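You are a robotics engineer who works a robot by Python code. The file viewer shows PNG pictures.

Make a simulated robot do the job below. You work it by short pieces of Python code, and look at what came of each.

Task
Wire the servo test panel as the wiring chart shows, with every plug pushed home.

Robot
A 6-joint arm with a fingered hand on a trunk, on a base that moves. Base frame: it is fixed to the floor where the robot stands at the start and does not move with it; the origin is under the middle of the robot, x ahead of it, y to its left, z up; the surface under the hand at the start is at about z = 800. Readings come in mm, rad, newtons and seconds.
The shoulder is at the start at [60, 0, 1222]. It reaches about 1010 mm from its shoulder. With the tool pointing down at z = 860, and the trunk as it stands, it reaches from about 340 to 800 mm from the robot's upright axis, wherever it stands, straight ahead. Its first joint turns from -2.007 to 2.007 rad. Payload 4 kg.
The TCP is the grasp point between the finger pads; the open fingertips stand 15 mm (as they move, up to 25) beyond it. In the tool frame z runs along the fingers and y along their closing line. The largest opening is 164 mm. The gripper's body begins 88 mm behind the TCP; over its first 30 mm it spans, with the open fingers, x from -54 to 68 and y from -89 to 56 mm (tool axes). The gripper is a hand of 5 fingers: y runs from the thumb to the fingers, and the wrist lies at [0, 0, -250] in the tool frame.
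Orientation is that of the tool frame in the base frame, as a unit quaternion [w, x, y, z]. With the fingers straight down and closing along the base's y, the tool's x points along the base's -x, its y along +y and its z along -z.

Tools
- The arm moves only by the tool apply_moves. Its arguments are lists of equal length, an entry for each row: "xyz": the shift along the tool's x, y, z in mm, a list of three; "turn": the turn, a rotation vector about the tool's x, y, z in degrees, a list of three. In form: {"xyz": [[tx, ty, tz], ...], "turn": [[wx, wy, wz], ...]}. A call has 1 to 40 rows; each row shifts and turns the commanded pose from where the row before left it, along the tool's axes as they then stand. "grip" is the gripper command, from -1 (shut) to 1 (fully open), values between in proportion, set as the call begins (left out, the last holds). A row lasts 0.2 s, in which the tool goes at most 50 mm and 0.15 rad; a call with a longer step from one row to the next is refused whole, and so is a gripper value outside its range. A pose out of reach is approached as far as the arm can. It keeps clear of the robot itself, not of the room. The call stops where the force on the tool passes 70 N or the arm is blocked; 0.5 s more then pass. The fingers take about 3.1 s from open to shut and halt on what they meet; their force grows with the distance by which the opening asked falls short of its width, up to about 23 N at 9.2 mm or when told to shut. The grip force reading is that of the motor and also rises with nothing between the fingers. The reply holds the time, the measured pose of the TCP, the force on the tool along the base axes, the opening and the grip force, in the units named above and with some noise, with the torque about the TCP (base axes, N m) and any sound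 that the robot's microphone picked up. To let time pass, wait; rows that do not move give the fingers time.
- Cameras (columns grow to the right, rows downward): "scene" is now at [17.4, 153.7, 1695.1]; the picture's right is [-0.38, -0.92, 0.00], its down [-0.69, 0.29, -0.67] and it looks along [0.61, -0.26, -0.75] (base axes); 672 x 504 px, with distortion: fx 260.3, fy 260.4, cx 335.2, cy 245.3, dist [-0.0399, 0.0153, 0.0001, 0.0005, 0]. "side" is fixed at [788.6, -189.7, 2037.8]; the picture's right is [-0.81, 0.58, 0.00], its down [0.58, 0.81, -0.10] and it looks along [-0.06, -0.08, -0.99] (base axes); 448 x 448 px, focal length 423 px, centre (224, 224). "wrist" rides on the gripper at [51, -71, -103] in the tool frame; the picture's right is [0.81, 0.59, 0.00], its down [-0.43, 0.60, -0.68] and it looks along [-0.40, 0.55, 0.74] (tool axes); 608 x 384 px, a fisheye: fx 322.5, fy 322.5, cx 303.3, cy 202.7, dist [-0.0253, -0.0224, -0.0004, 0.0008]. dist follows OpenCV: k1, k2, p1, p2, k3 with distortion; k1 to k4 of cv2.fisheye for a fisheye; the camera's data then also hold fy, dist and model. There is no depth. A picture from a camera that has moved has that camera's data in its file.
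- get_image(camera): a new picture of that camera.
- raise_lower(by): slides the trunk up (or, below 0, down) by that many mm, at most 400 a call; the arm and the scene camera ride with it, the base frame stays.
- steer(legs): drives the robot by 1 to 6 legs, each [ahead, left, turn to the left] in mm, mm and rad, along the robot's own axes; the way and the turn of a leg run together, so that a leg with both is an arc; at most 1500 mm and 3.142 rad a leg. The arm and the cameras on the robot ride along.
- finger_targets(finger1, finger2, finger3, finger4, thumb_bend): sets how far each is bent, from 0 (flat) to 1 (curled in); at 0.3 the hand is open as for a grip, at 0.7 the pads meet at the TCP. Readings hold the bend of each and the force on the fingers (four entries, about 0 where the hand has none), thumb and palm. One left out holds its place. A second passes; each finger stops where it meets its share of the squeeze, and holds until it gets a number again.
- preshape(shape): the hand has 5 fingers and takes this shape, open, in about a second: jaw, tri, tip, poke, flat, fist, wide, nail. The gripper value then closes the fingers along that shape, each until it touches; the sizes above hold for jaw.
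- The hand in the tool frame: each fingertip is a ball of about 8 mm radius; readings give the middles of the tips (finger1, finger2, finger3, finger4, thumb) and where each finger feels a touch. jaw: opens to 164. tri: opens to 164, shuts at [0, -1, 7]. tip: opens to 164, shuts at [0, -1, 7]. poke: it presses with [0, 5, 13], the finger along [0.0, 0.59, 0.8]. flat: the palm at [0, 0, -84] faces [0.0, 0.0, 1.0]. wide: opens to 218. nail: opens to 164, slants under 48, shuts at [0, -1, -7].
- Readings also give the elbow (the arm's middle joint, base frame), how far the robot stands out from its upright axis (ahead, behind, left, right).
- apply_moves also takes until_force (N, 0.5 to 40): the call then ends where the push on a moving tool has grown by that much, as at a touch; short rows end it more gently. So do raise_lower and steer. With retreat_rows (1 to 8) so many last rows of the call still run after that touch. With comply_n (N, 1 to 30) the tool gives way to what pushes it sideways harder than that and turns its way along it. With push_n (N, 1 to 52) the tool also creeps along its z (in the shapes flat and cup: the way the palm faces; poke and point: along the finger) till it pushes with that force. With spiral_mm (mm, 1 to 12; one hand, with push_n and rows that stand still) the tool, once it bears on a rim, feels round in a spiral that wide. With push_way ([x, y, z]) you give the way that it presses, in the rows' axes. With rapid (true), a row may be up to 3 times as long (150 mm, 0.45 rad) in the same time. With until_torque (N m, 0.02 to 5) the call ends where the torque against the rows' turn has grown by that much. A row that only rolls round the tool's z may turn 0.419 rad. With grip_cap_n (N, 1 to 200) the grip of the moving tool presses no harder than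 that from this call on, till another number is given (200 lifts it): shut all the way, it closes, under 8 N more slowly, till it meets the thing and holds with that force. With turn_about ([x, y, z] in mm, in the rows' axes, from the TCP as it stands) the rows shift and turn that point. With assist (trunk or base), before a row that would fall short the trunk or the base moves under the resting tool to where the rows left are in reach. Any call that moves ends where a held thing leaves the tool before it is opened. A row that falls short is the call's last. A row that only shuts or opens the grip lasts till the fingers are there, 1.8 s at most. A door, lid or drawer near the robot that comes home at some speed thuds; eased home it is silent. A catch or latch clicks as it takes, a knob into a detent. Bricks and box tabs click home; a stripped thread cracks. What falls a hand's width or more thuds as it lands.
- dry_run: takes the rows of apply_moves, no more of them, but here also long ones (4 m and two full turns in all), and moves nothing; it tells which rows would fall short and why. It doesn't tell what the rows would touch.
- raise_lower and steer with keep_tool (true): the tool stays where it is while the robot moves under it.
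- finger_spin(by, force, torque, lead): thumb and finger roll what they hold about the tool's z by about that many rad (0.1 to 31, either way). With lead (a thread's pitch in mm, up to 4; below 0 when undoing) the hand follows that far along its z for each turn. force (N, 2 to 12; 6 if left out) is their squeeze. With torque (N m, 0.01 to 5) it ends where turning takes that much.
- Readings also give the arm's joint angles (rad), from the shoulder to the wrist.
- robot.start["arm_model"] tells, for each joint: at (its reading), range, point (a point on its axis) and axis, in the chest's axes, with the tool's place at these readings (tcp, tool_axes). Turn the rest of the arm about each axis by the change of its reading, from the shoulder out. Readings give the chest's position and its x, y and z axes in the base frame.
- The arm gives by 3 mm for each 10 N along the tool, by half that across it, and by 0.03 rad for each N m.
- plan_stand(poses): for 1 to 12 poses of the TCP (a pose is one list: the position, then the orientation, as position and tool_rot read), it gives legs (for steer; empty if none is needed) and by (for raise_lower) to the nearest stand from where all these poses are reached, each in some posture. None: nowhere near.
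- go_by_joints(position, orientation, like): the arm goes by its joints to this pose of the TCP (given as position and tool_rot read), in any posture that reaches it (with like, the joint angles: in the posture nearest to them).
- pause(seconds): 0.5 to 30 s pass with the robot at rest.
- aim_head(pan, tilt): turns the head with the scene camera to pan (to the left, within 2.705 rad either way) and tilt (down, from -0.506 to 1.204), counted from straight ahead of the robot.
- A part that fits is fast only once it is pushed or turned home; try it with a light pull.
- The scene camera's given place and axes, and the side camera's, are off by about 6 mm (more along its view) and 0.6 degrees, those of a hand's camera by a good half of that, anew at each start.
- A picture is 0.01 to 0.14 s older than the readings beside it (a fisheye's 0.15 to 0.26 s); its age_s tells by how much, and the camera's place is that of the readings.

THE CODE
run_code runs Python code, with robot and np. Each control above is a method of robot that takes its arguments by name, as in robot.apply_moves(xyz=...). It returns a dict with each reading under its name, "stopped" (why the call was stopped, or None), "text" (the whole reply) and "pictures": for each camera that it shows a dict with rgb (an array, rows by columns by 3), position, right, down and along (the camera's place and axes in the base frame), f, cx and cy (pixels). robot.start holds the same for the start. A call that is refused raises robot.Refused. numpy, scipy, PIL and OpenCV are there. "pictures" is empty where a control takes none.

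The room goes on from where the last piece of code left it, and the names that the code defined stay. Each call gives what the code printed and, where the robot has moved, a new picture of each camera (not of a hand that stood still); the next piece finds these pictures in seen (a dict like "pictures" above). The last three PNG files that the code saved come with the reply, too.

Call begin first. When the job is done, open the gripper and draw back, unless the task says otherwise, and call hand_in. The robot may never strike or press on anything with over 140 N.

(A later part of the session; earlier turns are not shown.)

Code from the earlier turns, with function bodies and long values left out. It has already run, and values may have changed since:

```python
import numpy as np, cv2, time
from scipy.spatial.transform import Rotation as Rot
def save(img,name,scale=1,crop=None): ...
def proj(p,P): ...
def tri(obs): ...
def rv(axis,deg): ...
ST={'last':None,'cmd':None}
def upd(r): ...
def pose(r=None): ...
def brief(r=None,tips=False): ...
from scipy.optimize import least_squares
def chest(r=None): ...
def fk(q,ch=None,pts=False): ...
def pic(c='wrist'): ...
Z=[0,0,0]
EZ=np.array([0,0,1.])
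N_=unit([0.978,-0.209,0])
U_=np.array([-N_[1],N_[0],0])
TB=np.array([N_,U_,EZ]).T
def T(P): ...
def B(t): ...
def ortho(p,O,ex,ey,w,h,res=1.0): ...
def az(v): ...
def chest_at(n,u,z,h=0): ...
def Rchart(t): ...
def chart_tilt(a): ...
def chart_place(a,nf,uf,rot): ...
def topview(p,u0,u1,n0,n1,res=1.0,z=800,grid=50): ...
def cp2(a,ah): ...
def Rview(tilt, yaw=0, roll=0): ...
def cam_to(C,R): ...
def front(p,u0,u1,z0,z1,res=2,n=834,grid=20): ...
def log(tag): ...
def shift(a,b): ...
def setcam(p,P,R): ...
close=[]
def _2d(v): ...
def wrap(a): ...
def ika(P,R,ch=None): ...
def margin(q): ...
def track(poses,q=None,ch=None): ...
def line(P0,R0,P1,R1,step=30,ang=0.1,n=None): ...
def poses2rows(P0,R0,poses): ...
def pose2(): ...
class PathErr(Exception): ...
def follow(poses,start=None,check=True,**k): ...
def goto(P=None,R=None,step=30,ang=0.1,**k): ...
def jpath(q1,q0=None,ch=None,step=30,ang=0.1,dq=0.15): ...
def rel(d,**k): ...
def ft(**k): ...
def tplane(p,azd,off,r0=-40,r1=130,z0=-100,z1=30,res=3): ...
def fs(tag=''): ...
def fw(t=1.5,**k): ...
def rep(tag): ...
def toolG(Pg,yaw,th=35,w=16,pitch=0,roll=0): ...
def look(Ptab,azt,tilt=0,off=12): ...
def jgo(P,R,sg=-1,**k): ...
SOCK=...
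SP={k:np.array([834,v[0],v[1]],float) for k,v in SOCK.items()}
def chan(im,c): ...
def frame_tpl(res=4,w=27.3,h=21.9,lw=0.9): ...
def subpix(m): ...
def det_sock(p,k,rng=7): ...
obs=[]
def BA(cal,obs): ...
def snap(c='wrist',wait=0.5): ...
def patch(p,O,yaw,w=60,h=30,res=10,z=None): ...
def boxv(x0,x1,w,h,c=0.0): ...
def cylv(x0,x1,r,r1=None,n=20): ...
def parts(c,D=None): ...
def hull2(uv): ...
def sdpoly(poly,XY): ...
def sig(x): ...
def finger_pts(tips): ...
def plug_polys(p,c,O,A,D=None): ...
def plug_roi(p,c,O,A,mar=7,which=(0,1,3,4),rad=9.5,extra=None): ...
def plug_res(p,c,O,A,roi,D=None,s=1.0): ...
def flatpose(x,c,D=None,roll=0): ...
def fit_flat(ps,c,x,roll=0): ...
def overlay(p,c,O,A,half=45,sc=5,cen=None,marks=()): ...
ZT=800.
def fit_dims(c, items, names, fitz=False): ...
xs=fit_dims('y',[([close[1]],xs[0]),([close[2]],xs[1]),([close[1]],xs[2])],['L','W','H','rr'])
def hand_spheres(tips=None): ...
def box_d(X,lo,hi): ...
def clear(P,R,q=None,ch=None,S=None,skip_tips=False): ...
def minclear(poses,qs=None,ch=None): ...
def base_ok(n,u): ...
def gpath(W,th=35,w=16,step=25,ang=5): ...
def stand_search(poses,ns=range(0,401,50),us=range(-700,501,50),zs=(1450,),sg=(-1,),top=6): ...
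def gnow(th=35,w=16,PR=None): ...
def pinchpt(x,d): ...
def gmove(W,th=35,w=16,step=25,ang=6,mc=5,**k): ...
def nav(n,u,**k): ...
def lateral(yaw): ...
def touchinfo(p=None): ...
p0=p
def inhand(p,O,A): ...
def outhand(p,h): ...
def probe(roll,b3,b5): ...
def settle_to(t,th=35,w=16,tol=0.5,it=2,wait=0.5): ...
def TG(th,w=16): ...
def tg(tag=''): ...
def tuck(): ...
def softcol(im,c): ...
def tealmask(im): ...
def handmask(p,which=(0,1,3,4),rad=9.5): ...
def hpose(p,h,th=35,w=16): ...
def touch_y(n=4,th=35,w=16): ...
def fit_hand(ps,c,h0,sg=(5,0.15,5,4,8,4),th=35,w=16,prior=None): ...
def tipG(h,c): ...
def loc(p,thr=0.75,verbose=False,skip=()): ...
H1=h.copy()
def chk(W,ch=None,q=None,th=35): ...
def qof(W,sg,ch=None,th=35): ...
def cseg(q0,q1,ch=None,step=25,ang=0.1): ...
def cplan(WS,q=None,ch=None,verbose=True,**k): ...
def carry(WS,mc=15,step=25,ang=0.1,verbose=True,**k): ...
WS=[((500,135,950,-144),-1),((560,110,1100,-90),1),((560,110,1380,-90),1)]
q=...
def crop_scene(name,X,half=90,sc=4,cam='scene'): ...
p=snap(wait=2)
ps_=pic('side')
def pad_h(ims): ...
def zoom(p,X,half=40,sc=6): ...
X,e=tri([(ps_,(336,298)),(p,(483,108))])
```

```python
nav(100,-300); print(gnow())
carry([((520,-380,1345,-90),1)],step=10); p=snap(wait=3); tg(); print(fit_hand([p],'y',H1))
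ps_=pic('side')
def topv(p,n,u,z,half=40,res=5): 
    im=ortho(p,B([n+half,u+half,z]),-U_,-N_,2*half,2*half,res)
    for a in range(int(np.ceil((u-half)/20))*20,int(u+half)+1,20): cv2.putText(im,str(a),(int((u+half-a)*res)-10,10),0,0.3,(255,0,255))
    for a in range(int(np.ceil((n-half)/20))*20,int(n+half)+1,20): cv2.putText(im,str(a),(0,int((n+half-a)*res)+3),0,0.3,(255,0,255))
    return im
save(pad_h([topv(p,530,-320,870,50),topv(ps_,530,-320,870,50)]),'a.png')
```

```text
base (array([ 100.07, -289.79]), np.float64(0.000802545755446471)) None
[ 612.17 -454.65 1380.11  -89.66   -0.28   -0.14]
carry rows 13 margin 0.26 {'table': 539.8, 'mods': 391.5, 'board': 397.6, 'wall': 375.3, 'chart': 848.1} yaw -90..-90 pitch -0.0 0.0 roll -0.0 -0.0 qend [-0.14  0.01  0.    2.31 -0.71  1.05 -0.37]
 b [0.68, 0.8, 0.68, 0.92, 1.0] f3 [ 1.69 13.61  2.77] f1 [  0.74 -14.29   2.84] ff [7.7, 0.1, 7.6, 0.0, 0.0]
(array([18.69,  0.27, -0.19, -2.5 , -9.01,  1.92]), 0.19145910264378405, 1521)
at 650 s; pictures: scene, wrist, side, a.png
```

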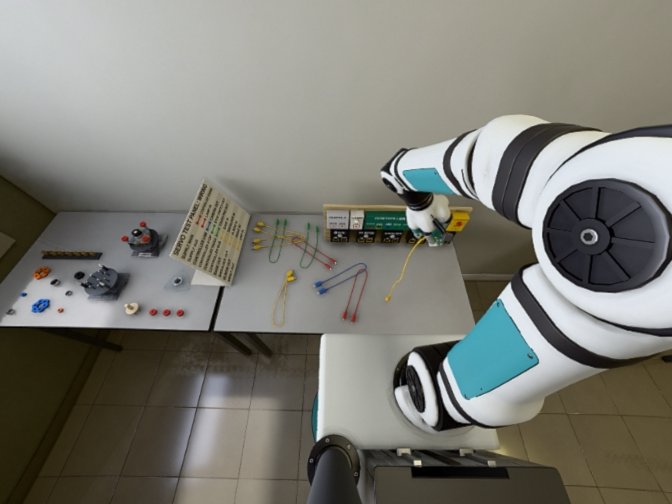

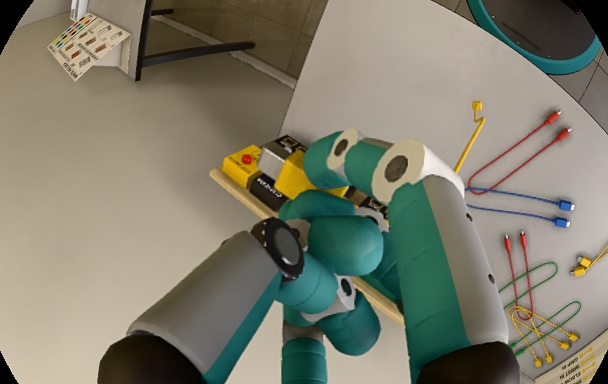

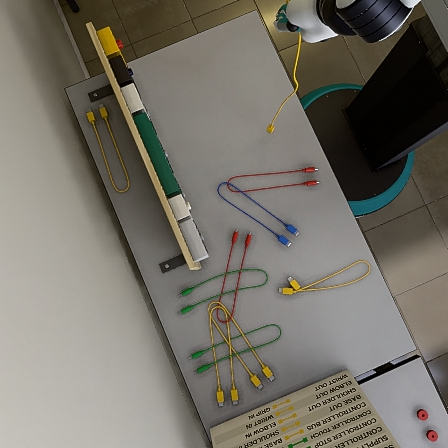

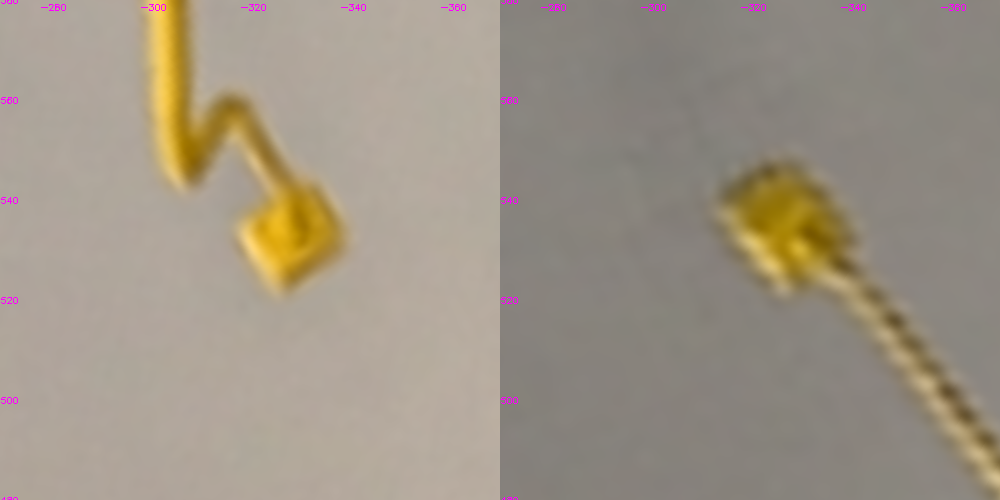

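```python
carry([((520,-380,1303,-90),1),((505,-405,1285,-90),1),((490,-430,1255,-90),1),((490,-480,1200,-90),1)],step=8); upd(robot.pause(seconds=1))
ps_=pic('side'); im1=topv(ps_,530,-340,806,60,4)
carry([((520,-600,1090,-90),1)],step=15); upd(robot.pause(seconds=1)); tg()
ps_=pic('side'); im2=topv(ps_,530,-340,806,60,4)
save(pad_h([im1,im2]),'a.png')
for bn,bu in[(200,-330),(130,-400),(70,-500),(230,-300)]:
    print(bn,bu,base_ok(bn,bu),ika(*toolG([815,-644,863],0),chest_at(bn,bu,1450)))
```

```text
carry rows 27 margin 0.11 {'table': 394.8, 'mods': 347.5, 'board': 371.8, 'wall': 459.2, 'chart': 826.5} yaw -90..-90 pitch -1.0 0.0 roll -0.0 0.0 qend [ 0.14  0.32  0.    2.44 -1.18  0.66 -0.02]
carry rows 11 margin 0.14 {'table': 284.8, 'mods': 273.1, 'board': 306.8, 'wall': 459.9, 'chart': 868.1} yaw -90..-90 pitch -1.0 0.0 roll -1.0 -0.0 qend [ 0.43  0.73  0.    2.17 -1.65  0.55  0.21]
 b [0.68, 0.8, 0.68, 0.93, 1.0] f3 [ 1.69 13.61  2.77] f1 [  0.74 -14.29   2.84] ff [7.6, 0.0, 7.6, 0.1, 0.0]
200 -330 True [array([0.65, 1.47, 0.  , 1.35, 2.04, 0.4 , 1.14]), array([ 0.65,  1.47,  0.  ,  1.35, -1.1 , -0.4 , -2.  ])]
130 -400 True [array([0.47, 1.5 , 0.  , 1.26, 2.15, 0.31, 1.2 ]), array([ 0.47,  1.5 ,  0.  ,  1.26, -0.99, -0.31, -1.94])]
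70 -500 True [array([0.26, 1.53, 0.  , 1.17, 2.37, 0.21, 1.17]), array([ 0.26,  1.53,  0.  ,  1.17, -0.77, -0.21, -1.97])]
230 -300 True [array([0.73, 1.46, 0.  , 1.37, 1.96, 0.43, 1.14]), array([ 0.73,  1.46,  0.  ,  1.37, -1.18, -0.43, -2.  ])]
at 662 s; pictures: scene, wrist, side, a.png
```

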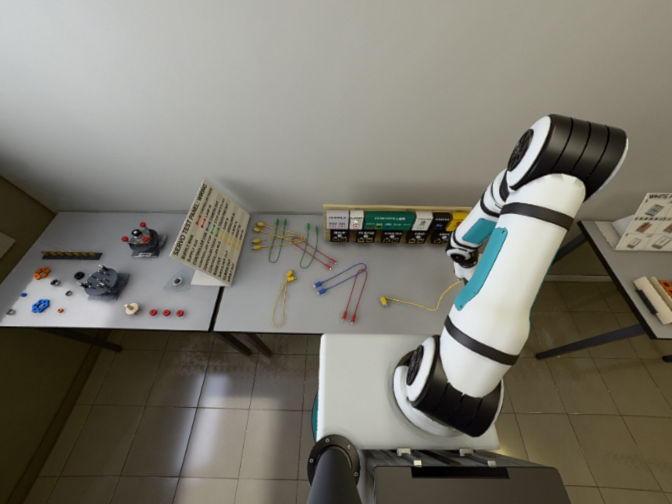

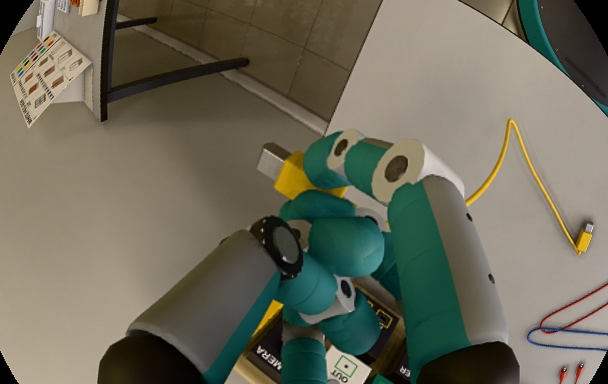

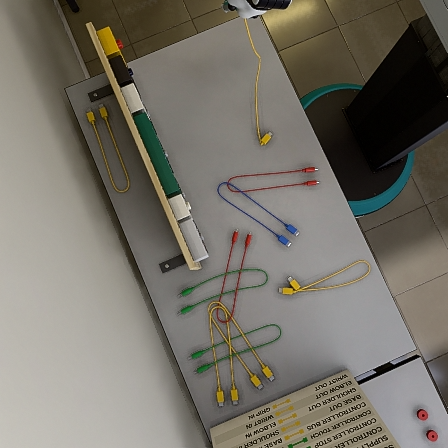

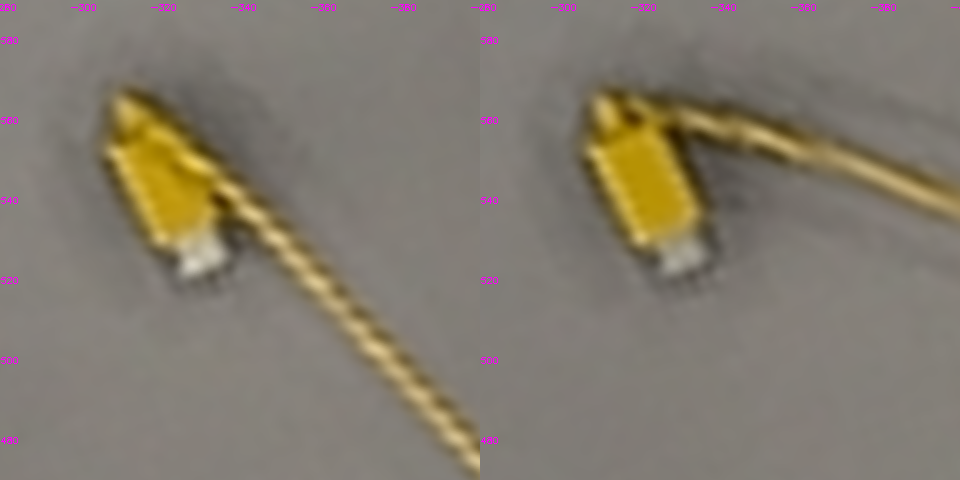

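```python
nav(190,-335)
carry([((680,-620,960,-20),-1),((725,-644,875,0),-1)],step=15); p=snap(wait=1); loc(p,verbose=True); tg()
ty=touch_y(4); print(ty.mean(0))
h,e,n_=fit_hand([p],'y',H1); print(h,e,n_,tipG(h,'y'))
save(pad_h([overlay(p,'y',*hpose(p,h),half=45,sc=6),overlay(p,'y',*hpose(p,H1),half=45,sc=6)]),'a.png')
```

```text
base (array([ 193.15, -334.42]), np.float64(0.002137145856105638)) None
carry rows 30 margin 0.41 {'table': 69.7, 'mods': 97.2, 'board': 137.2, 'wall': 313.2, 'chart': 951.2} yaw -88..0 pitch -0.0 21.0 roll -3.0 12.0 qend [ 0.76  1.37  0.    1.62 -0.93 -0.51 -2.3 ]
loc [('PAD', 0.83), ('CAM', 0.9), ('GRIP_IN', 0.76), ('GRIP_OUT', 0.82), ('WR_IN', 0.9), ('WR_OUT', 0.91)] [-0.1  -1.06 -0.23] [ 0.26  0.48 -0.09] res 0.24
 b [0.68, 0.8, 0.68, 0.93, 1.0] f3 [ 1.69 13.61  2.77] f1 [  0.3  -12.78   1.92] ff [7.8, 0.1, 7.8, 0.0, 0.1]
[1.34 0.51 3.24]
[18.58  0.77 -0.83 -0.8  -7.34  8.94] 0.13065378222692947 1488 [31.47  0.59  0.83]
at 675 s; pictures: scene, wrist, side, a.png
```

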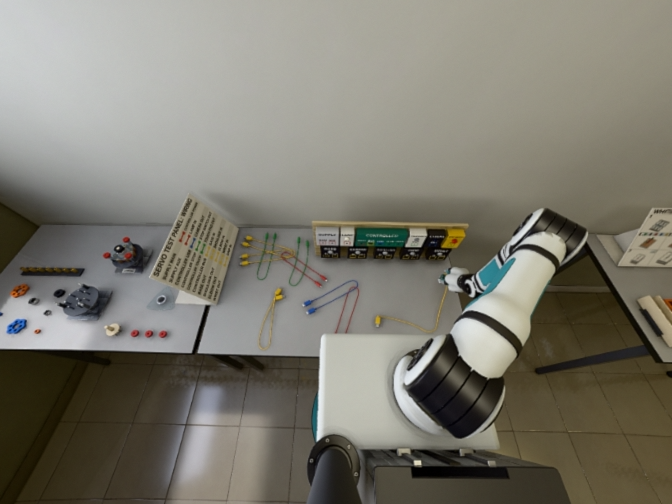

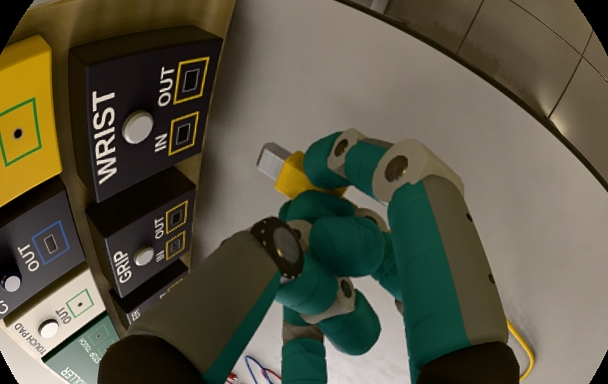

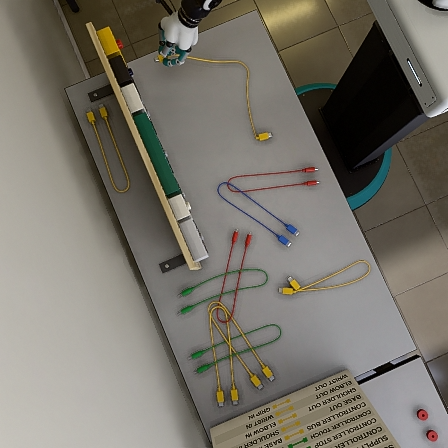

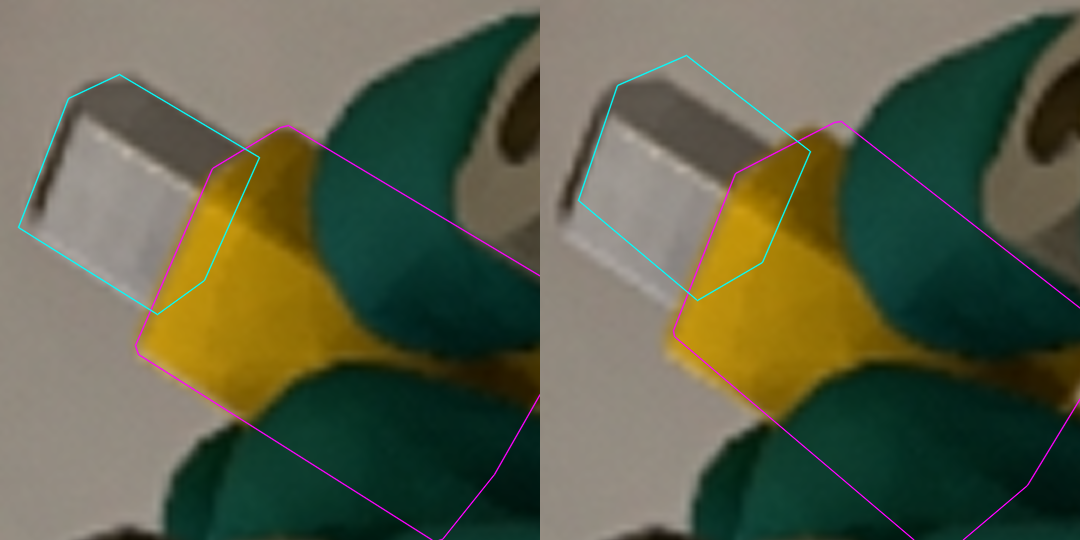

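```python
from scipy.ndimage import map_coordinates
ED=dict(y=dict(L=26.,W=16.,H=12.,c=0.5,tl=12.5,tw=11.6,th=8.,tc=1.0),b=dict(L=28.,W=16.,H=10.5,c=0.5,tl=9.,tw=12.,th=4.5,tc=1.0),
        r=dict(L=26.,W=12.,H=12.,c=0.4,tl=9.5,tw=5.5,th=5.5,tc=1.0),g=dict(L=26.,W=12.,H=12.,c=0.4,tl=12.,tw=3.5,th=3.5,tc=0.7))
def eparts(c,D=None):
    D=D or ED[c]
    if c in 'yb':
        return boxv(-D['L'],0,D['W'],D['H'],D['c']), np.vstack([boxv(-1,D['tl']-1.5*D['tc'],D['tw'],D['th'],0.2),boxv(0,D['tl'],D['tw']-2*D['tc'],D['th']-2*D['tc'])])
    return np.vstack([cylv(-D['L']+D['c'],-D['c'],D['W']/2,n=32),cylv(-D['L'],0,D['W']/2-D['c'],n=32)]), np.vstack([cylv(0,D['tl']-1.5*D['tc'],D['tw']/2),cylv(0,D['tl'],D['tw']/2-D['tc'])])
def epolys(p,c,O,A,D=None): return [hull2(proj(p,O+v@A.T)) for v in eparts(c,D)]
def edge_obs(p,c,O,A,rng=2.5,D=None,tipw=1.0):
    D=D or ED[c]; pl=epolys(p,c,O,A,D); im=cv2.GaussianBlur(p['rgb'].astype(np.float32),(0,0),0.5); hm=handmask(p) if 'tips' in p else np.zeros(im.shape[:2],np.uint8)
    infront=(p['position']-O)@A[:,0]>0; out=[]
    rel_=hull2(proj(p,O+cylv(-D['L']-12,-D['L'],4.2)@A.T)); s=np.arange(-rng-1,rng+1.01,0.25)
    for j,poly in enumerate(pl):
        e=np.roll(poly,-1,0)-poly; l=np.linalg.norm(e,axis=1); cum=np.r_[0,np.cumsum(l)]; t=np.arange(0.5,cum[-1],1.0); i=np.searchsorted(cum,t)-1
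        X=poly[i]+e[i]*((t-cum[i])/l[i])[:,None]; Nn=np.c_[e[i,1],-e[i,0]]/l[i,None]
        k=(X[:,0]>5)&(X[:,0]<im.shape[1]-6)&(X[:,1]>5)&(X[:,1]<im.shape[0]-6)
        if j==1 and not infront: k&=sdpoly(pl[0],X)>2.5
        if j==1 and infront: k&=np.linalg.norm(X-proj(p,O),axis=1)>0
        if j==0 and infront: k&=sdpoly(pl[1],X)>1.5
        if j==0: k&=sdpoly(rel_,X)>1
        X,Nn=X[k],Nn[k]
        if not len(X): out.append((np.zeros((0,2)),np.zeros(0))); continue
        k=(hm[np.round(X[:,1]).astype(int),np.round(X[:,0]).astype(int)]==0); X,Nn=X[k],Nn[k]
        if not len(X): out.append((np.zeros((0,2)),np.zeros(0))); continue
        Q=X[:,None]+Nn[:,None]*s[None,:,None]; pr=np.stack([map_coordinates(im[...,ch],[Q[...,1],Q[...,0]],order=1) for ch in range(3)],-1)
        g=np.linalg.norm(pr[:,4:]-pr[:,:-4],axis=-1); sc=s[2:-2]
        g2=g*np.exp(-sc**2/(2*(rng*0.9)**2)); m=g2.argmax(1); ok=(m>1)&(m<len(sc)-2); m=np.clip(m,1,len(sc)-2); a=np.arange(len(m))
        w=g[a,m]**2; W3=np.stack([g[a,m-1]**2,w,g[a,m+1]**2],1); d=(W3*np.stack([sc[m-1],sc[m],sc[m+1]],1)).sum(1)/(W3.sum(1)+1e-9)
        wt=np.clip((g[a,m]-7)/20,0,1)*ok*(1 if j==0 else tipw); out.append((X+Nn*d[:,None],wt))
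    return out
def edge_res(p,c,O,A,ob,D=None):
    return np.concatenate([sdpoly(pl,X)*w if len(X) else np.zeros(0) for pl,(X,w) in zip(epolys(p,c,O,A,D),ob)])
def eoverlay(p,c,O,A,half=40,sc=6,ob=None,marks=()):
    cc=proj(p,O-A[:,0]*3)[0]; x0,y0=cc-half; im=zoom(p,cc,half,sc); f=lambda uv:np.round((uv-[x0,y0])*sc).astype(np.int32)
    for pl,col in zip(epolys(p,c,O,A),[(255,0,255),(0,255,255)]): cv2.polylines(im,[f(pl)],True,col,1,cv2.LINE_AA)
    for X,w in (ob or []):
        for x,ww in zip(f(X),w):
            if ww>0.3: cv2.circle(im,tuple(int(v) for v in x),1,(255,0,0),-1)
    for X in marks: cv2.drawMarker(im,tuple(int(v) for v in f(proj(p,X)[0])),(255,255,255),cv2.MARKER_CROSS,9,1)
    return im
def efit(ps,c,posef,x,prior,sg,rngs=(3,2,1.5,1.5)):
    x=np.array(x,float); prior=np.array(prior,float); sg=np.array(sg,float)
    for rg in rngs:
        obs=[edge_obs(p,c,*posef(p,x),rng=rg) for p in ps]; x0=x.copy()
        f=lambda y:np.concatenate([edge_res(p,c,*posef(p,y),ob)/np.sqrt(len(ps)) for p,ob in zip(ps,obs)]+[(y-prior)/sg*0.8])
        r=least_squares(lambda d:f(x0+d-1),np.ones(len(x)),loss='soft_l1',f_scale=0.5,diff_step=0.02,max_nfev=20); x=x0+r.x-1
    return x,float(np.sqrt((r.fun**2).mean()*len(ps))),obs
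def eflat(x,c,D=None,roll=0):
    D=D or ED[c]; return B([x[0],x[1],ZT+(D['H'] if roll==0 else D['W'])/2]),TB@rv(EZ,x[2])@rv([1,0,0],roll)
ZT=800.3
def ecal(c,items,names):
    xs=[np.array(x,float) for _,x,_ in items]; Dp=dict(ED[c])
    for rg in (2.5,2,1.5,1.5):
        D0=dict(ED[c]); obs=[edge_obs(p,c,*(eflat(x,c) if len(x)==3 else hpose(p,x)),rng=rg) for (p,_,_),x in zip(items,xs)]
        ix=np.cumsum([len(names)]+[len(x) for x in xs])
        def un(v):
            D=dict(D0)
            for i,nm in enumerate(names): D[nm]=D0[nm]+v[i]-1
            if c in 'rg': D['H']=D['W']; D['th']=D['tw']
            return D,[x+v[a:b]-1 for x,a,b in zip(xs,ix,ix[1:])]
        def f(v):
            D,X=un(v); out=[[ (D[nm]-Dp[nm])/1.0 for nm in names]]
            for (p,x0,sg),x,ob in zip(items,X,obs):
                out.append(edge_res(p,c,*(eflat(x,c,D) if len(x)==3 else hpose(p,x)),ob,D))
                if sg is not None: out.append((x-np.array(x0))/np.array(sg)*0.8)
            return np.concatenate(out)
        r=least_squares(f,np.ones(ix[-1]),loss='soft_l1',f_scale=0.5,diff_step=0.02,max_nfev=20); D,xs=un(r.x); ED[c].update(D)
    print({k:round(float(v),2) for k,v in ED[c].items()},np.sqrt((r.fun**2).mean())); 
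    for x in xs: print(x)
    return xs,obs
pIns=p
items=[(close[1],xs[0]+[.4,.3,0],None),(close[2],xs[1]+[.4,.3,0],None),(close[1],xs[2]+[.4,.3,0],None),(p0,[483.4,131.9,-142.7],None),(q|{'rgb':q['rgb']},[18,0.3,-2.3,-2,1,0],(5,.3,5,4,8,3)),(pIns,[18.2,0.5,-0.8,-1,-7,0],(5,.3,5,4,8,3))]
items.pop(4)
X_,obs=ecal('y',items,['L','W','H','tl','tw','th'])
save(pad_h([eoverlay(items[i][0],'y',*(eflat(X_[i],'y') if len(X_[i])==3 else hpose(items[i][0],X_[i])),ob=obs[i]) for i in(1,3,4)]),'a.png')
```

```text
Traceback (most recent call last):
  File "code54", line 74, in <module>
    items=[(close[1],xs[0]+[.4,.3,0],None),(close[2],xs[1]+[.4,.3,0],None),(close[1],xs[2]+[.4,.3,0],None),(p0,[483.4,131.9,-142.7],None),(q|{'rgb':q['rgb']},[18,0.3,-2.3,-2,1,0],(5,.3,5,4,8,3)),(pIns,[18.2,0.5,-0.8,-1,-7,0],(5,.3,5,4,8,3))]
                                                                                                                                                    ~^^^^^^^
IndexError: only integers, slices (`:`), ellipsis (`...`), numpy.newaxis (`None`) and integer or boolean arrays are valid indices
at 675 s; pictures: none, as the robot has not moved
```

```python
items=[(close[1],xs[0]+[.4,.3,0],None),(close[2],xs[1]+[.4,.3,0],None),(close[1],xs[2]+[.4,.3,0],None),(p0,[483.4,131.9,-142.7],None),(pIns,[18.2,0.5,-0.8,-1,-7,0],(5,.3,5,4,8,3))]
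X_,obs=ecal('y',items,['L','W','H','tl','tw','th'])
save(pad_h([eoverlay(items[i][0],'y',*(eflat(X_[i],'y') if len(X_[i])==3 else hpose(items[i][0],X_[i])),ob=obs[i]) for i in(1,3,4)]),'a.png')
```

```text
{'L': 27.24, 'W': 17.07, 'H': 11.49, 'c': 0.5, 'tl': 12.02, 'tw': 12.18, 'th': 7.66, 'tc': 1.0} 0.3285721842100084
[ 483.48  132.17 -142.93]
[ 483.87  131.62 -142.85]
[ 501.06   95.21 -145.56]
[ 481.43  131.31 -140.89]
[18.51  0.47 -0.34 -2.32 -6.56  1.62]
at 675 s; pictures: a.png
```

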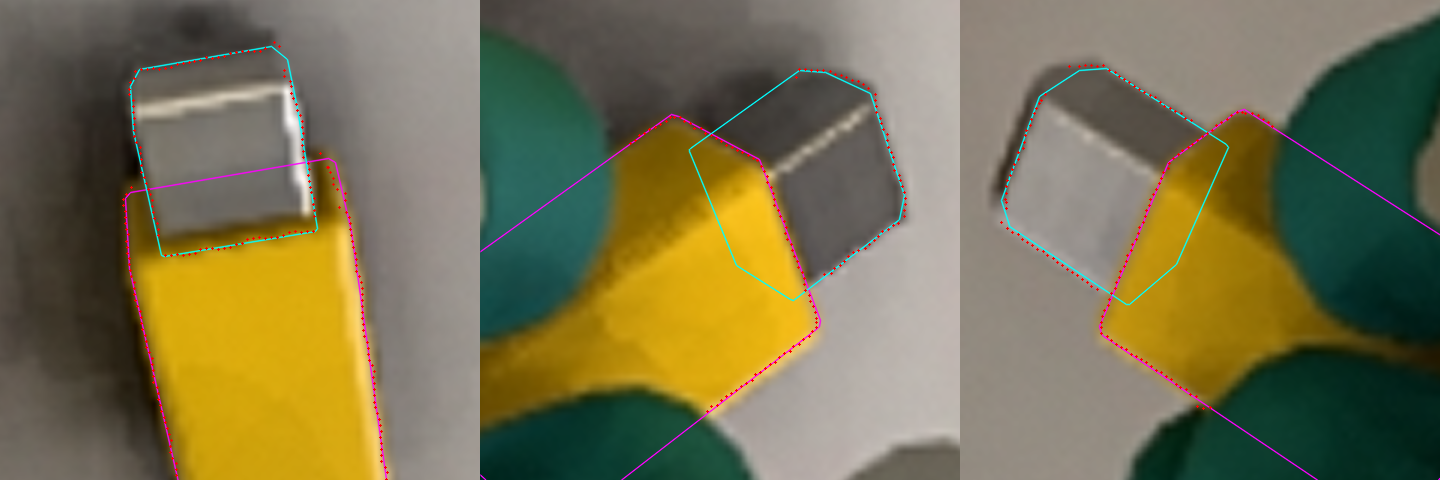

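```python
ED['y'].update(tl=12.5,tc=0.8)
RS=TB@rv(EZ,-0.19)
HS={}
def refit(p,c=None,sg=(5,.3,5,4,8,2.5),coarse=False):
    c=HS['c']; h=HS['h']; pr=np.array([h[0],HS['y'],h[2],0,h[4],HS.get('roll',0)])
    if c in 'rg': sg=(*sg[:5],0.01)
    if coarse: h,_,_=fit_hand([p],c,h,sg=(5,.15,5,3,10,1),prior=pr)
    h,e,ob=efit([p],c,hpose,h,pr,sg); HS['h']=h; p['ob']=ob[0]; p['h']=h; p['e']=e; return h
def tool_for(k,gap,off=(0,0),h=None,dpitch=0,useroll=True):
    """tool pose that puts the held plug's tip gap mm before socket k"""
    c=HS['c']; h=np.array(HS['h'] if h is None else h); o,A=TG(35)
    if c in 'rg' or not useroll: h[5]=0
    Ah=A@Rot.from_euler('ZYX',h[3:],degrees=True).as_matrix(); tip=o+A@h[:3]+Ah[:,0]*ED[c]['tl']
    R=RS@rv([0,1,0],dpitch)@Ah.T; X=B(SP[k]+[-gap,off[0],off[1]+0.2]); return X-R@tip,R
def plug_state(p,k):
    O,A=hpose(p,HS['h']); tip=T(O+A[:,0]*ED[HS['c']]['tl'])-SP[k]-[0,0,0.2]; return np.r_[tip,Rot.from_matrix(RS.T@A).as_euler('ZYX',degrees=True)]
def servo(p,P1,R1,step=8,ang=0.04,**kw):
    P0,R0=p['tool']; return follow(line(P0,R0,P1,R1,step,ang),(P0,R0),**kw)
def sockmarks(k):
    w,h={'y':(12.7,9),'b':(13,5.5),'r':(6.6,6.6),'g':(4.8,4.8)}[SOCK[k][2]]
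    return [B(SP[k]+[0,a*w/2,b*h/2+0.2]) for a,b in (((1,1),(1,-1),(-1,1),(-1,-1)) if SOCK[k][2] in 'yb' else ((0,0),))]
LOG=[]
def observe(k,wait=0.5,fit=True,coarse=False,pr=True):
    p=snap(wait=wait); loc(p,skip=(k,) if np.linalg.norm(gnow(PR=p['tool'])[:3]-SP[k])<45 else ())
    if fit: refit(p,coarse=coarse)
    p['s']=plug_state(p,k); LOG.append(p); r=ST['last']
    if pr: print('tip-sock',p['s'],'h',HS['h'],'e %.2f'%p.get('e',0),'nloc',p['nloc'],'F',T(r['mean force']),'ff',r['finger forces'][0],r['finger forces'][2])
    return p
def view(p,k=None,half=40,sc=5): return eoverlay(p,HS['c'],*hpose(p,p.get('h',HS['h'])),half=half,sc=sc,marks=sockmarks(k) if k else ())
HS.update(c='y',h=X_[4],y=0.45)
k='WR_OUT'; p=observe(k); P,R=tool_for(k,-12); print(clear(P,R))
servo(p,*tool_for(k,18)); p=observe(k); im1=view(p,k)
servo(p,*tool_for(k,4),step=4); p=observe(k); im2=view(p,k)
save(pad_h([im1,im2,zoom(p,proj(p,B(SP[k]))[0],40,5)]),'a.png')
```

```text
tip-sock [-76.58   0.56  17.74  -3.2   -9.08   2.02] h [18.58  0.1   0.2  -3.47 -9.12  1.94] e 0.33 nloc 6 F [ 0.16 -0.05 -0.25] ff 7.8 7.8
{'table': 57.02186662654697, 'mods': 5.274151648245947, 'board': 45.27415164824595, 'wall': 221.27415164824595, 'chart': 978.3010528906921}
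tip-sock [-16.38  -0.1   -0.61  -2.     0.64  -3.39] h [18.79  0.33 -0.21 -5.43 -8.44 -1.  ] e 0.24 nloc 2 F [ 0.48  0.03 -0.02] ff 7.7 7.8
tip-sock [-4.33  0.68 -1.26  5.28  5.39  8.38] h [18.36  0.54 -0.74 -0.14 -2.86  6.4 ] e 0.41 nloc 0 F [-0.16  0.04  0.12] ff 7.7 7.6
at 679 s; pictures: scene, wrist, side, a.png
```

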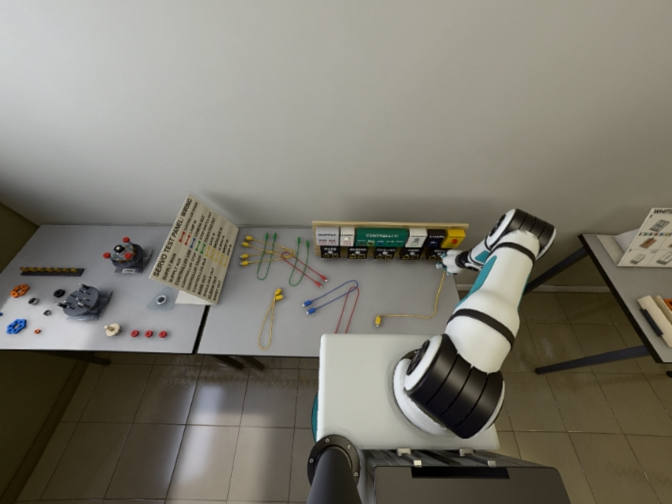

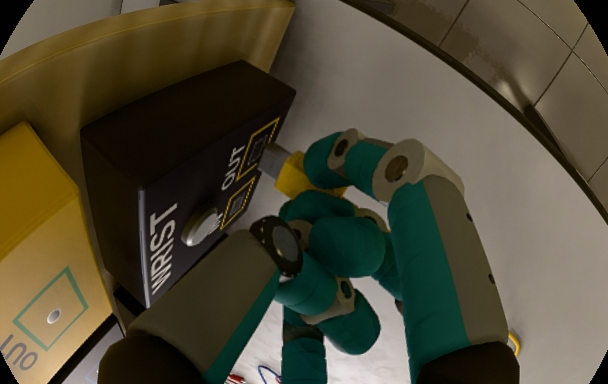

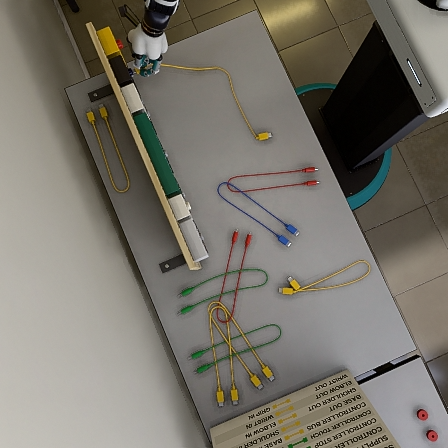

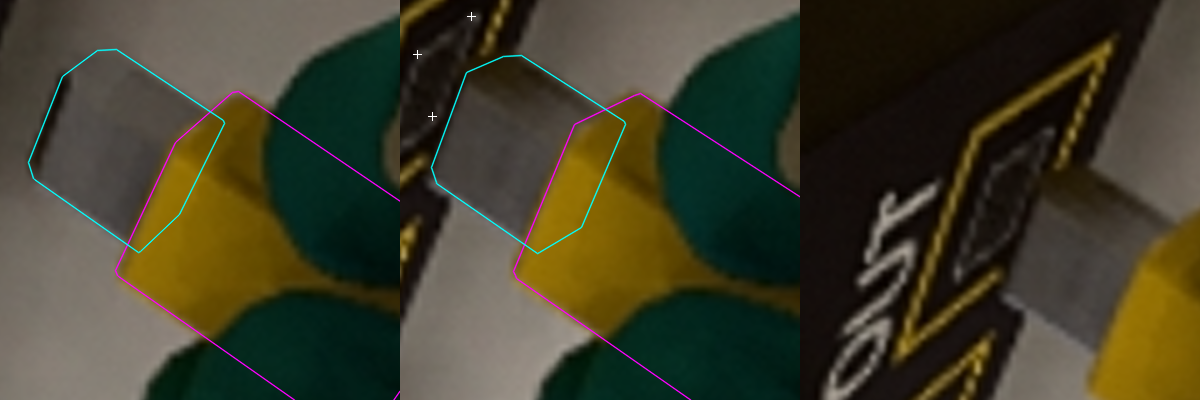

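```python
HS['h']=np.array([18.5,0.4,-0.2,-2.5,-7.5,1.5])
servo(p,*tool_for(k,20),step=6); p=observe(k,fit=False)
servo(p,*tool_for(k,3),step=4); p=observe(k,fit=False); im1=view(p,k)
def feed(d,F,step=0.5,**kw):
    P,R=pose2(); v=R.T@RS[:,0]; n=int(np.ceil(abs(d)/step)); return upd(robot.apply_moves(xyz=[(v*d/n).tolist()]*n,turn=[Z]*n,until_force=F,**kw))
def extra(r): 
    known=('time','position','tool_rot','ft_force','wrist_torque','width','grip_force','shape','bend','finger forces','fingertips','joint angles','elbow','trunk travel','robot x','stands out','chest','head pan','touch','joints allow','mean force')
    return [l[:110] for l in r['text'].split('\n') if not l.startswith(known)]
r=feed(9,2.5); print(extra(r),T(r['ft_force'])); p=observe(k,fit=False); im2=view(p,k)
save(pad_h([im1,im2,zoom(p,proj(p,B(SP[k]))[0],40,5)]),'a.png')
```

```text
tip-sock [-20.77   1.37  -1.06   0.22   0.1    0.1 ] h [18.5  0.4 -0.2 -2.5 -7.5  1.5] e 0.00 nloc 3 F [ 0.36  0.44 -0.27] ff 7.7 7.7
tip-sock [-1.95 -0.87  0.09  0.12 -0.34 -0.35] h [18.5  0.4 -0.2 -2.5 -7.5  1.5] e 0.00 nloc 0 F [ 0.53 -0.01 -0.39] ff 7.6 7.8
['stopped in row 10: the force on the tool changed by as much as was asked; the commanded pose now lies on the r'] [-1.53 -0.02  0.6 ]
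tip-sock [ 0.31 -0.74  0.11  0.07 -0.29 -0.33] h [18.5  0.4 -0.2 -2.5 -7.5  1.5] e 0.00 nloc 0 F [-1.3  -0.04  0.11] ff 8.4 8.6
at 685 s; pictures: scene, wrist, side, a.png
```

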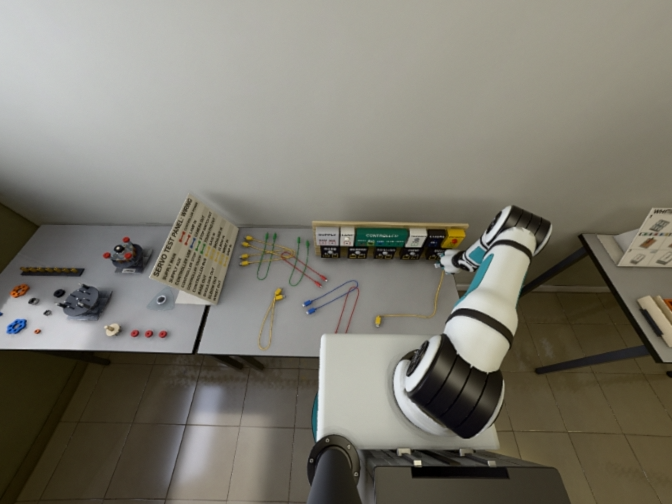

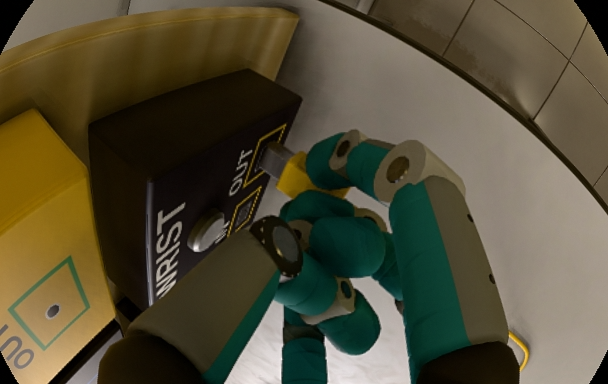

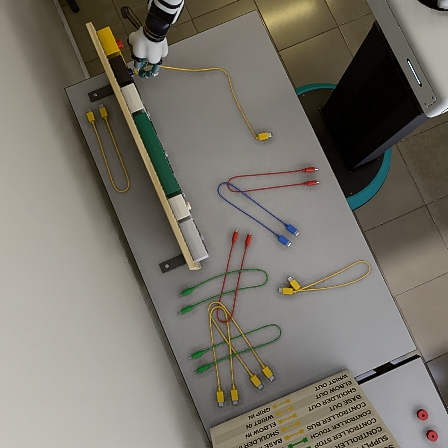

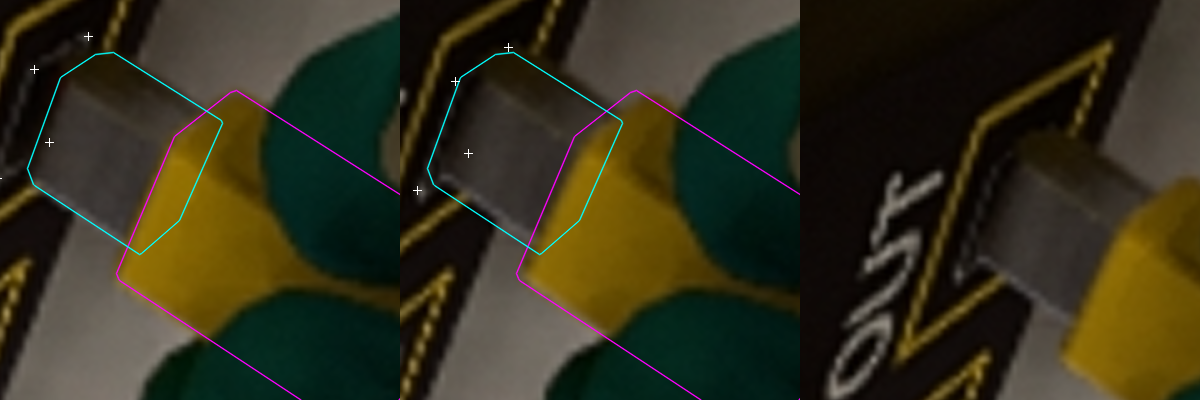

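```python
def bright(im,g=0.55): return (255*(im/255.)**g).astype(np.uint8)
def avgpic(n=4):
    ps=[snap(wait=0.5 if i else 0) for i in range(n)]; p=dict(ps[0]); p['rgb']=np.mean([q['rgb'] for q in ps],0).round().astype(np.uint8); return p
pa=avgpic(3)
save(pad_h([bright(zoom(pa,proj(p,B(SP[k]))[0]+[6,3],30,11)),bright(zoom(LOG[-2],proj(LOG[-2],B(SP[k]))[0]+[6,3],30,11))]),'a.png')
```

```text
at 686 s; pictures: scene, wrist, side, a.png
```

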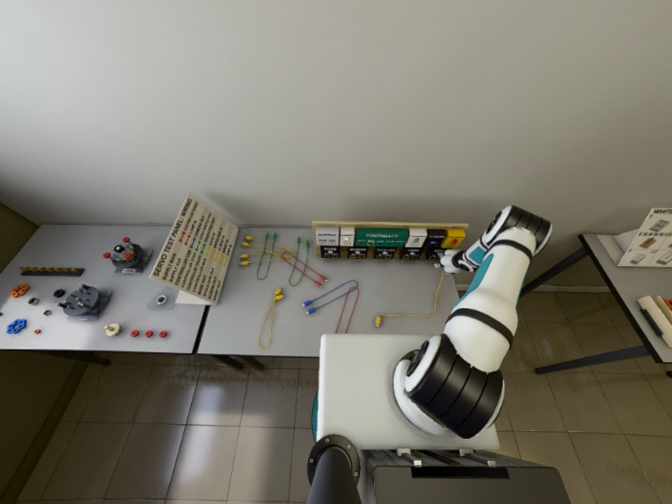

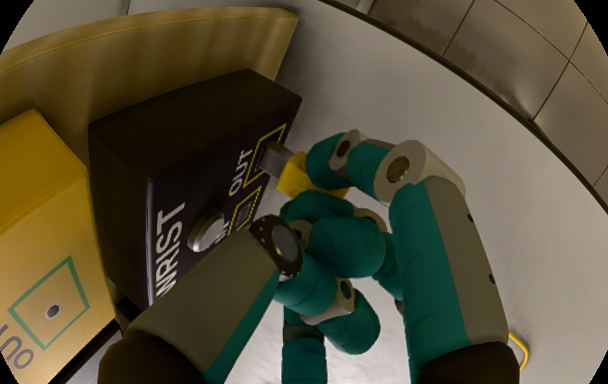

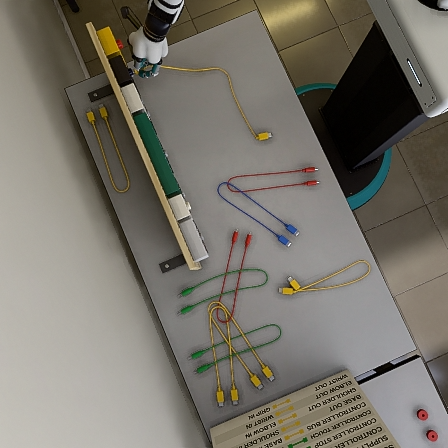

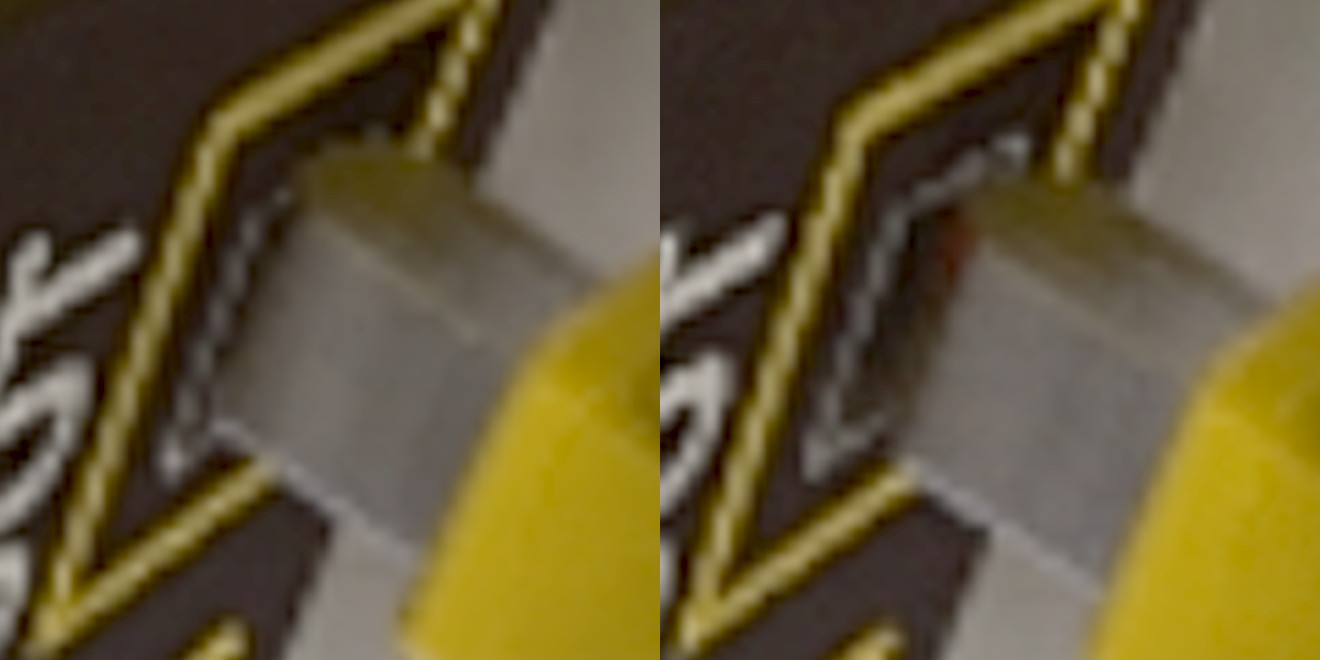

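```python
rel([-3,0,0]); rel([0,1.3,0.7]); p=observe(k,fit=False)
r=feed(9,2.5); print(extra(r),T(r['ft_force'])); p=observe(k,fit=False); tg()
save(pad_h([bright(view(p,k)),bright(zoom(p,proj(p,B(SP[k]))[0]+[6,3],30,8))]),'a.png')
```

```text
tip-sock [-2.25  0.32 -0.04  0.09 -0.35 -0.33] h [18.5  0.4 -0.2 -2.5 -7.5  1.5] e 0.00 nloc 1 F [ 0.33  0.11 -0.04] ff 8.1 8.1
['stopped in row 15: the force on the tool changed by as much as was asked; the commanded pose now lies on the r'] [-2.21  1.27  0.4 ]
tip-sock [ 3.47 -0.96  1.44 -0.37 -0.27 -0.27] h [18.5  0.4 -0.2 -2.5 -7.5  1.5] e 0.00 nloc 0 F [-1.16  0.89  0.11] ff 7.9 9.2
 b [0.68, 0.8, 0.68, 0.93, 1.0] f3 [ 0.7  14.47  1.83] f1 [  0.29 -13.49   2.77] ff [7.9, 0.0, 9.2, 0.0, 0.1]
at 692 s; pictures: scene, wrist, side, a.png
```

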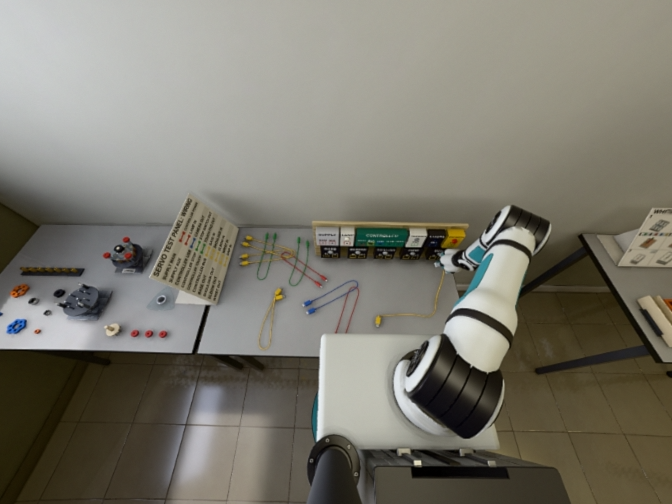

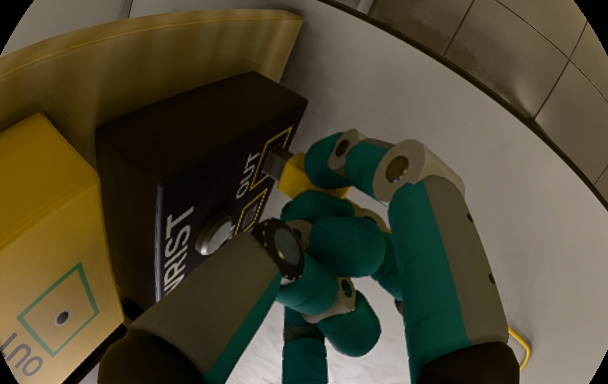

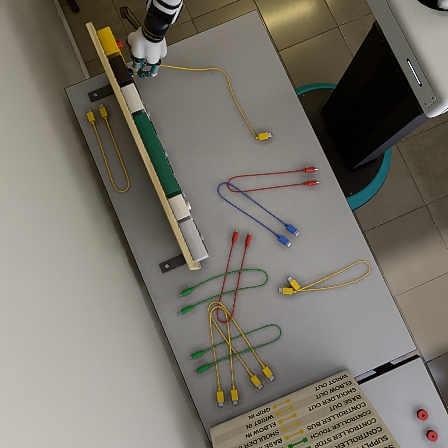

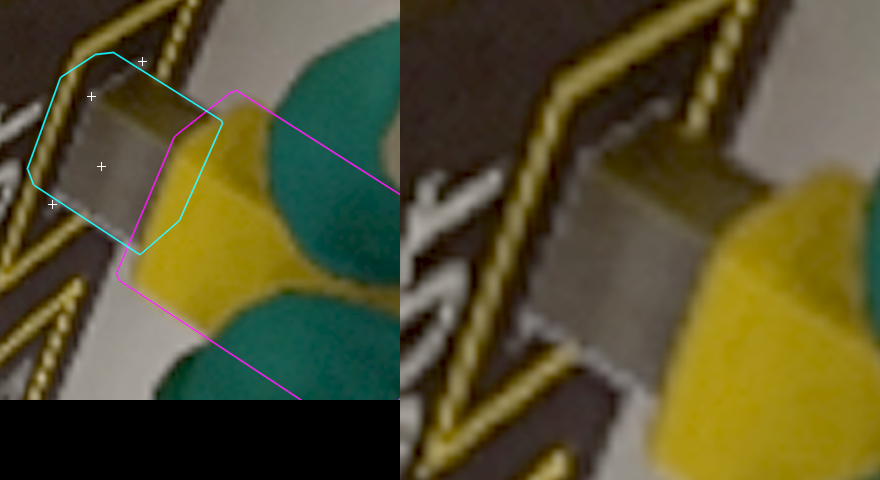

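```python
ims=[]
for i in range(5):
    F=T(ST['last']['mean force']); rel([0,float(np.clip(F[1]*0.6,-1,1)),float(np.clip(F[2]*0.4,-1,1))]) if np.hypot(F[1],F[2])>0.7 else None
    r=feed(2.5,5); ex=extra(r); p=observe(k,fit=False); print('   ',ex,T(r['ft_force'])); ims.append(bright(view(p,k,sc=4)))
    if -T(ST['last']['mean force'])[0]>7 or r['stopped']: break
tg(); save(pad_h(ims),'a.png')
```

```text
tip-sock [ 5.44  0.22  2.28 -0.43 -0.17 -0.3 ] h [18.5  0.4 -0.2 -2.5 -7.5  1.5] e 0.00 nloc 0 F [-3.33  0.16  0.31] ff 9.0 9.1
    [] [-3.3   0.62  0.2 ]
tip-sock [ 7.38 -0.52  2.16 -0.38 -0.13 -0.22] h [18.5  0.4 -0.2 -2.5 -7.5  1.5] e 0.00 nloc 0 F [-3.08  1.12 -0.22] ff 8.6 9.3
    [] [-3.54  0.78  0.6 ]
tip-sock [ 9.22  0.37  1.47 -0.4  -0.13 -0.22] h [18.5  0.4 -0.2 -2.5 -7.5  1.5] e 0.00 nloc 0 F [-4.35  0.29  0.47] ff 9.0 9.3
    [] [-5.07  0.76  0.3 ]
tip-sock [10.96  0.21  2.01 -0.36 -0.02 -0.17] h [18.5  0.4 -0.2 -2.5 -7.5  1.5] e 0.00 nloc 0 F [-7.08  1.27  1.13] ff 9.2 9.8
    [] [-6.63  0.42  1.2 ]
 b [0.68, 0.8, 0.67, 0.93, 1.0] f3 [-0.29 14.44  2.12] f1 [ -1.38 -13.35   0.37] ff [9.2, 0.0, 9.8, 0.0, 0.0]
at 700 s; pictures: scene, wrist, side, a.png
```

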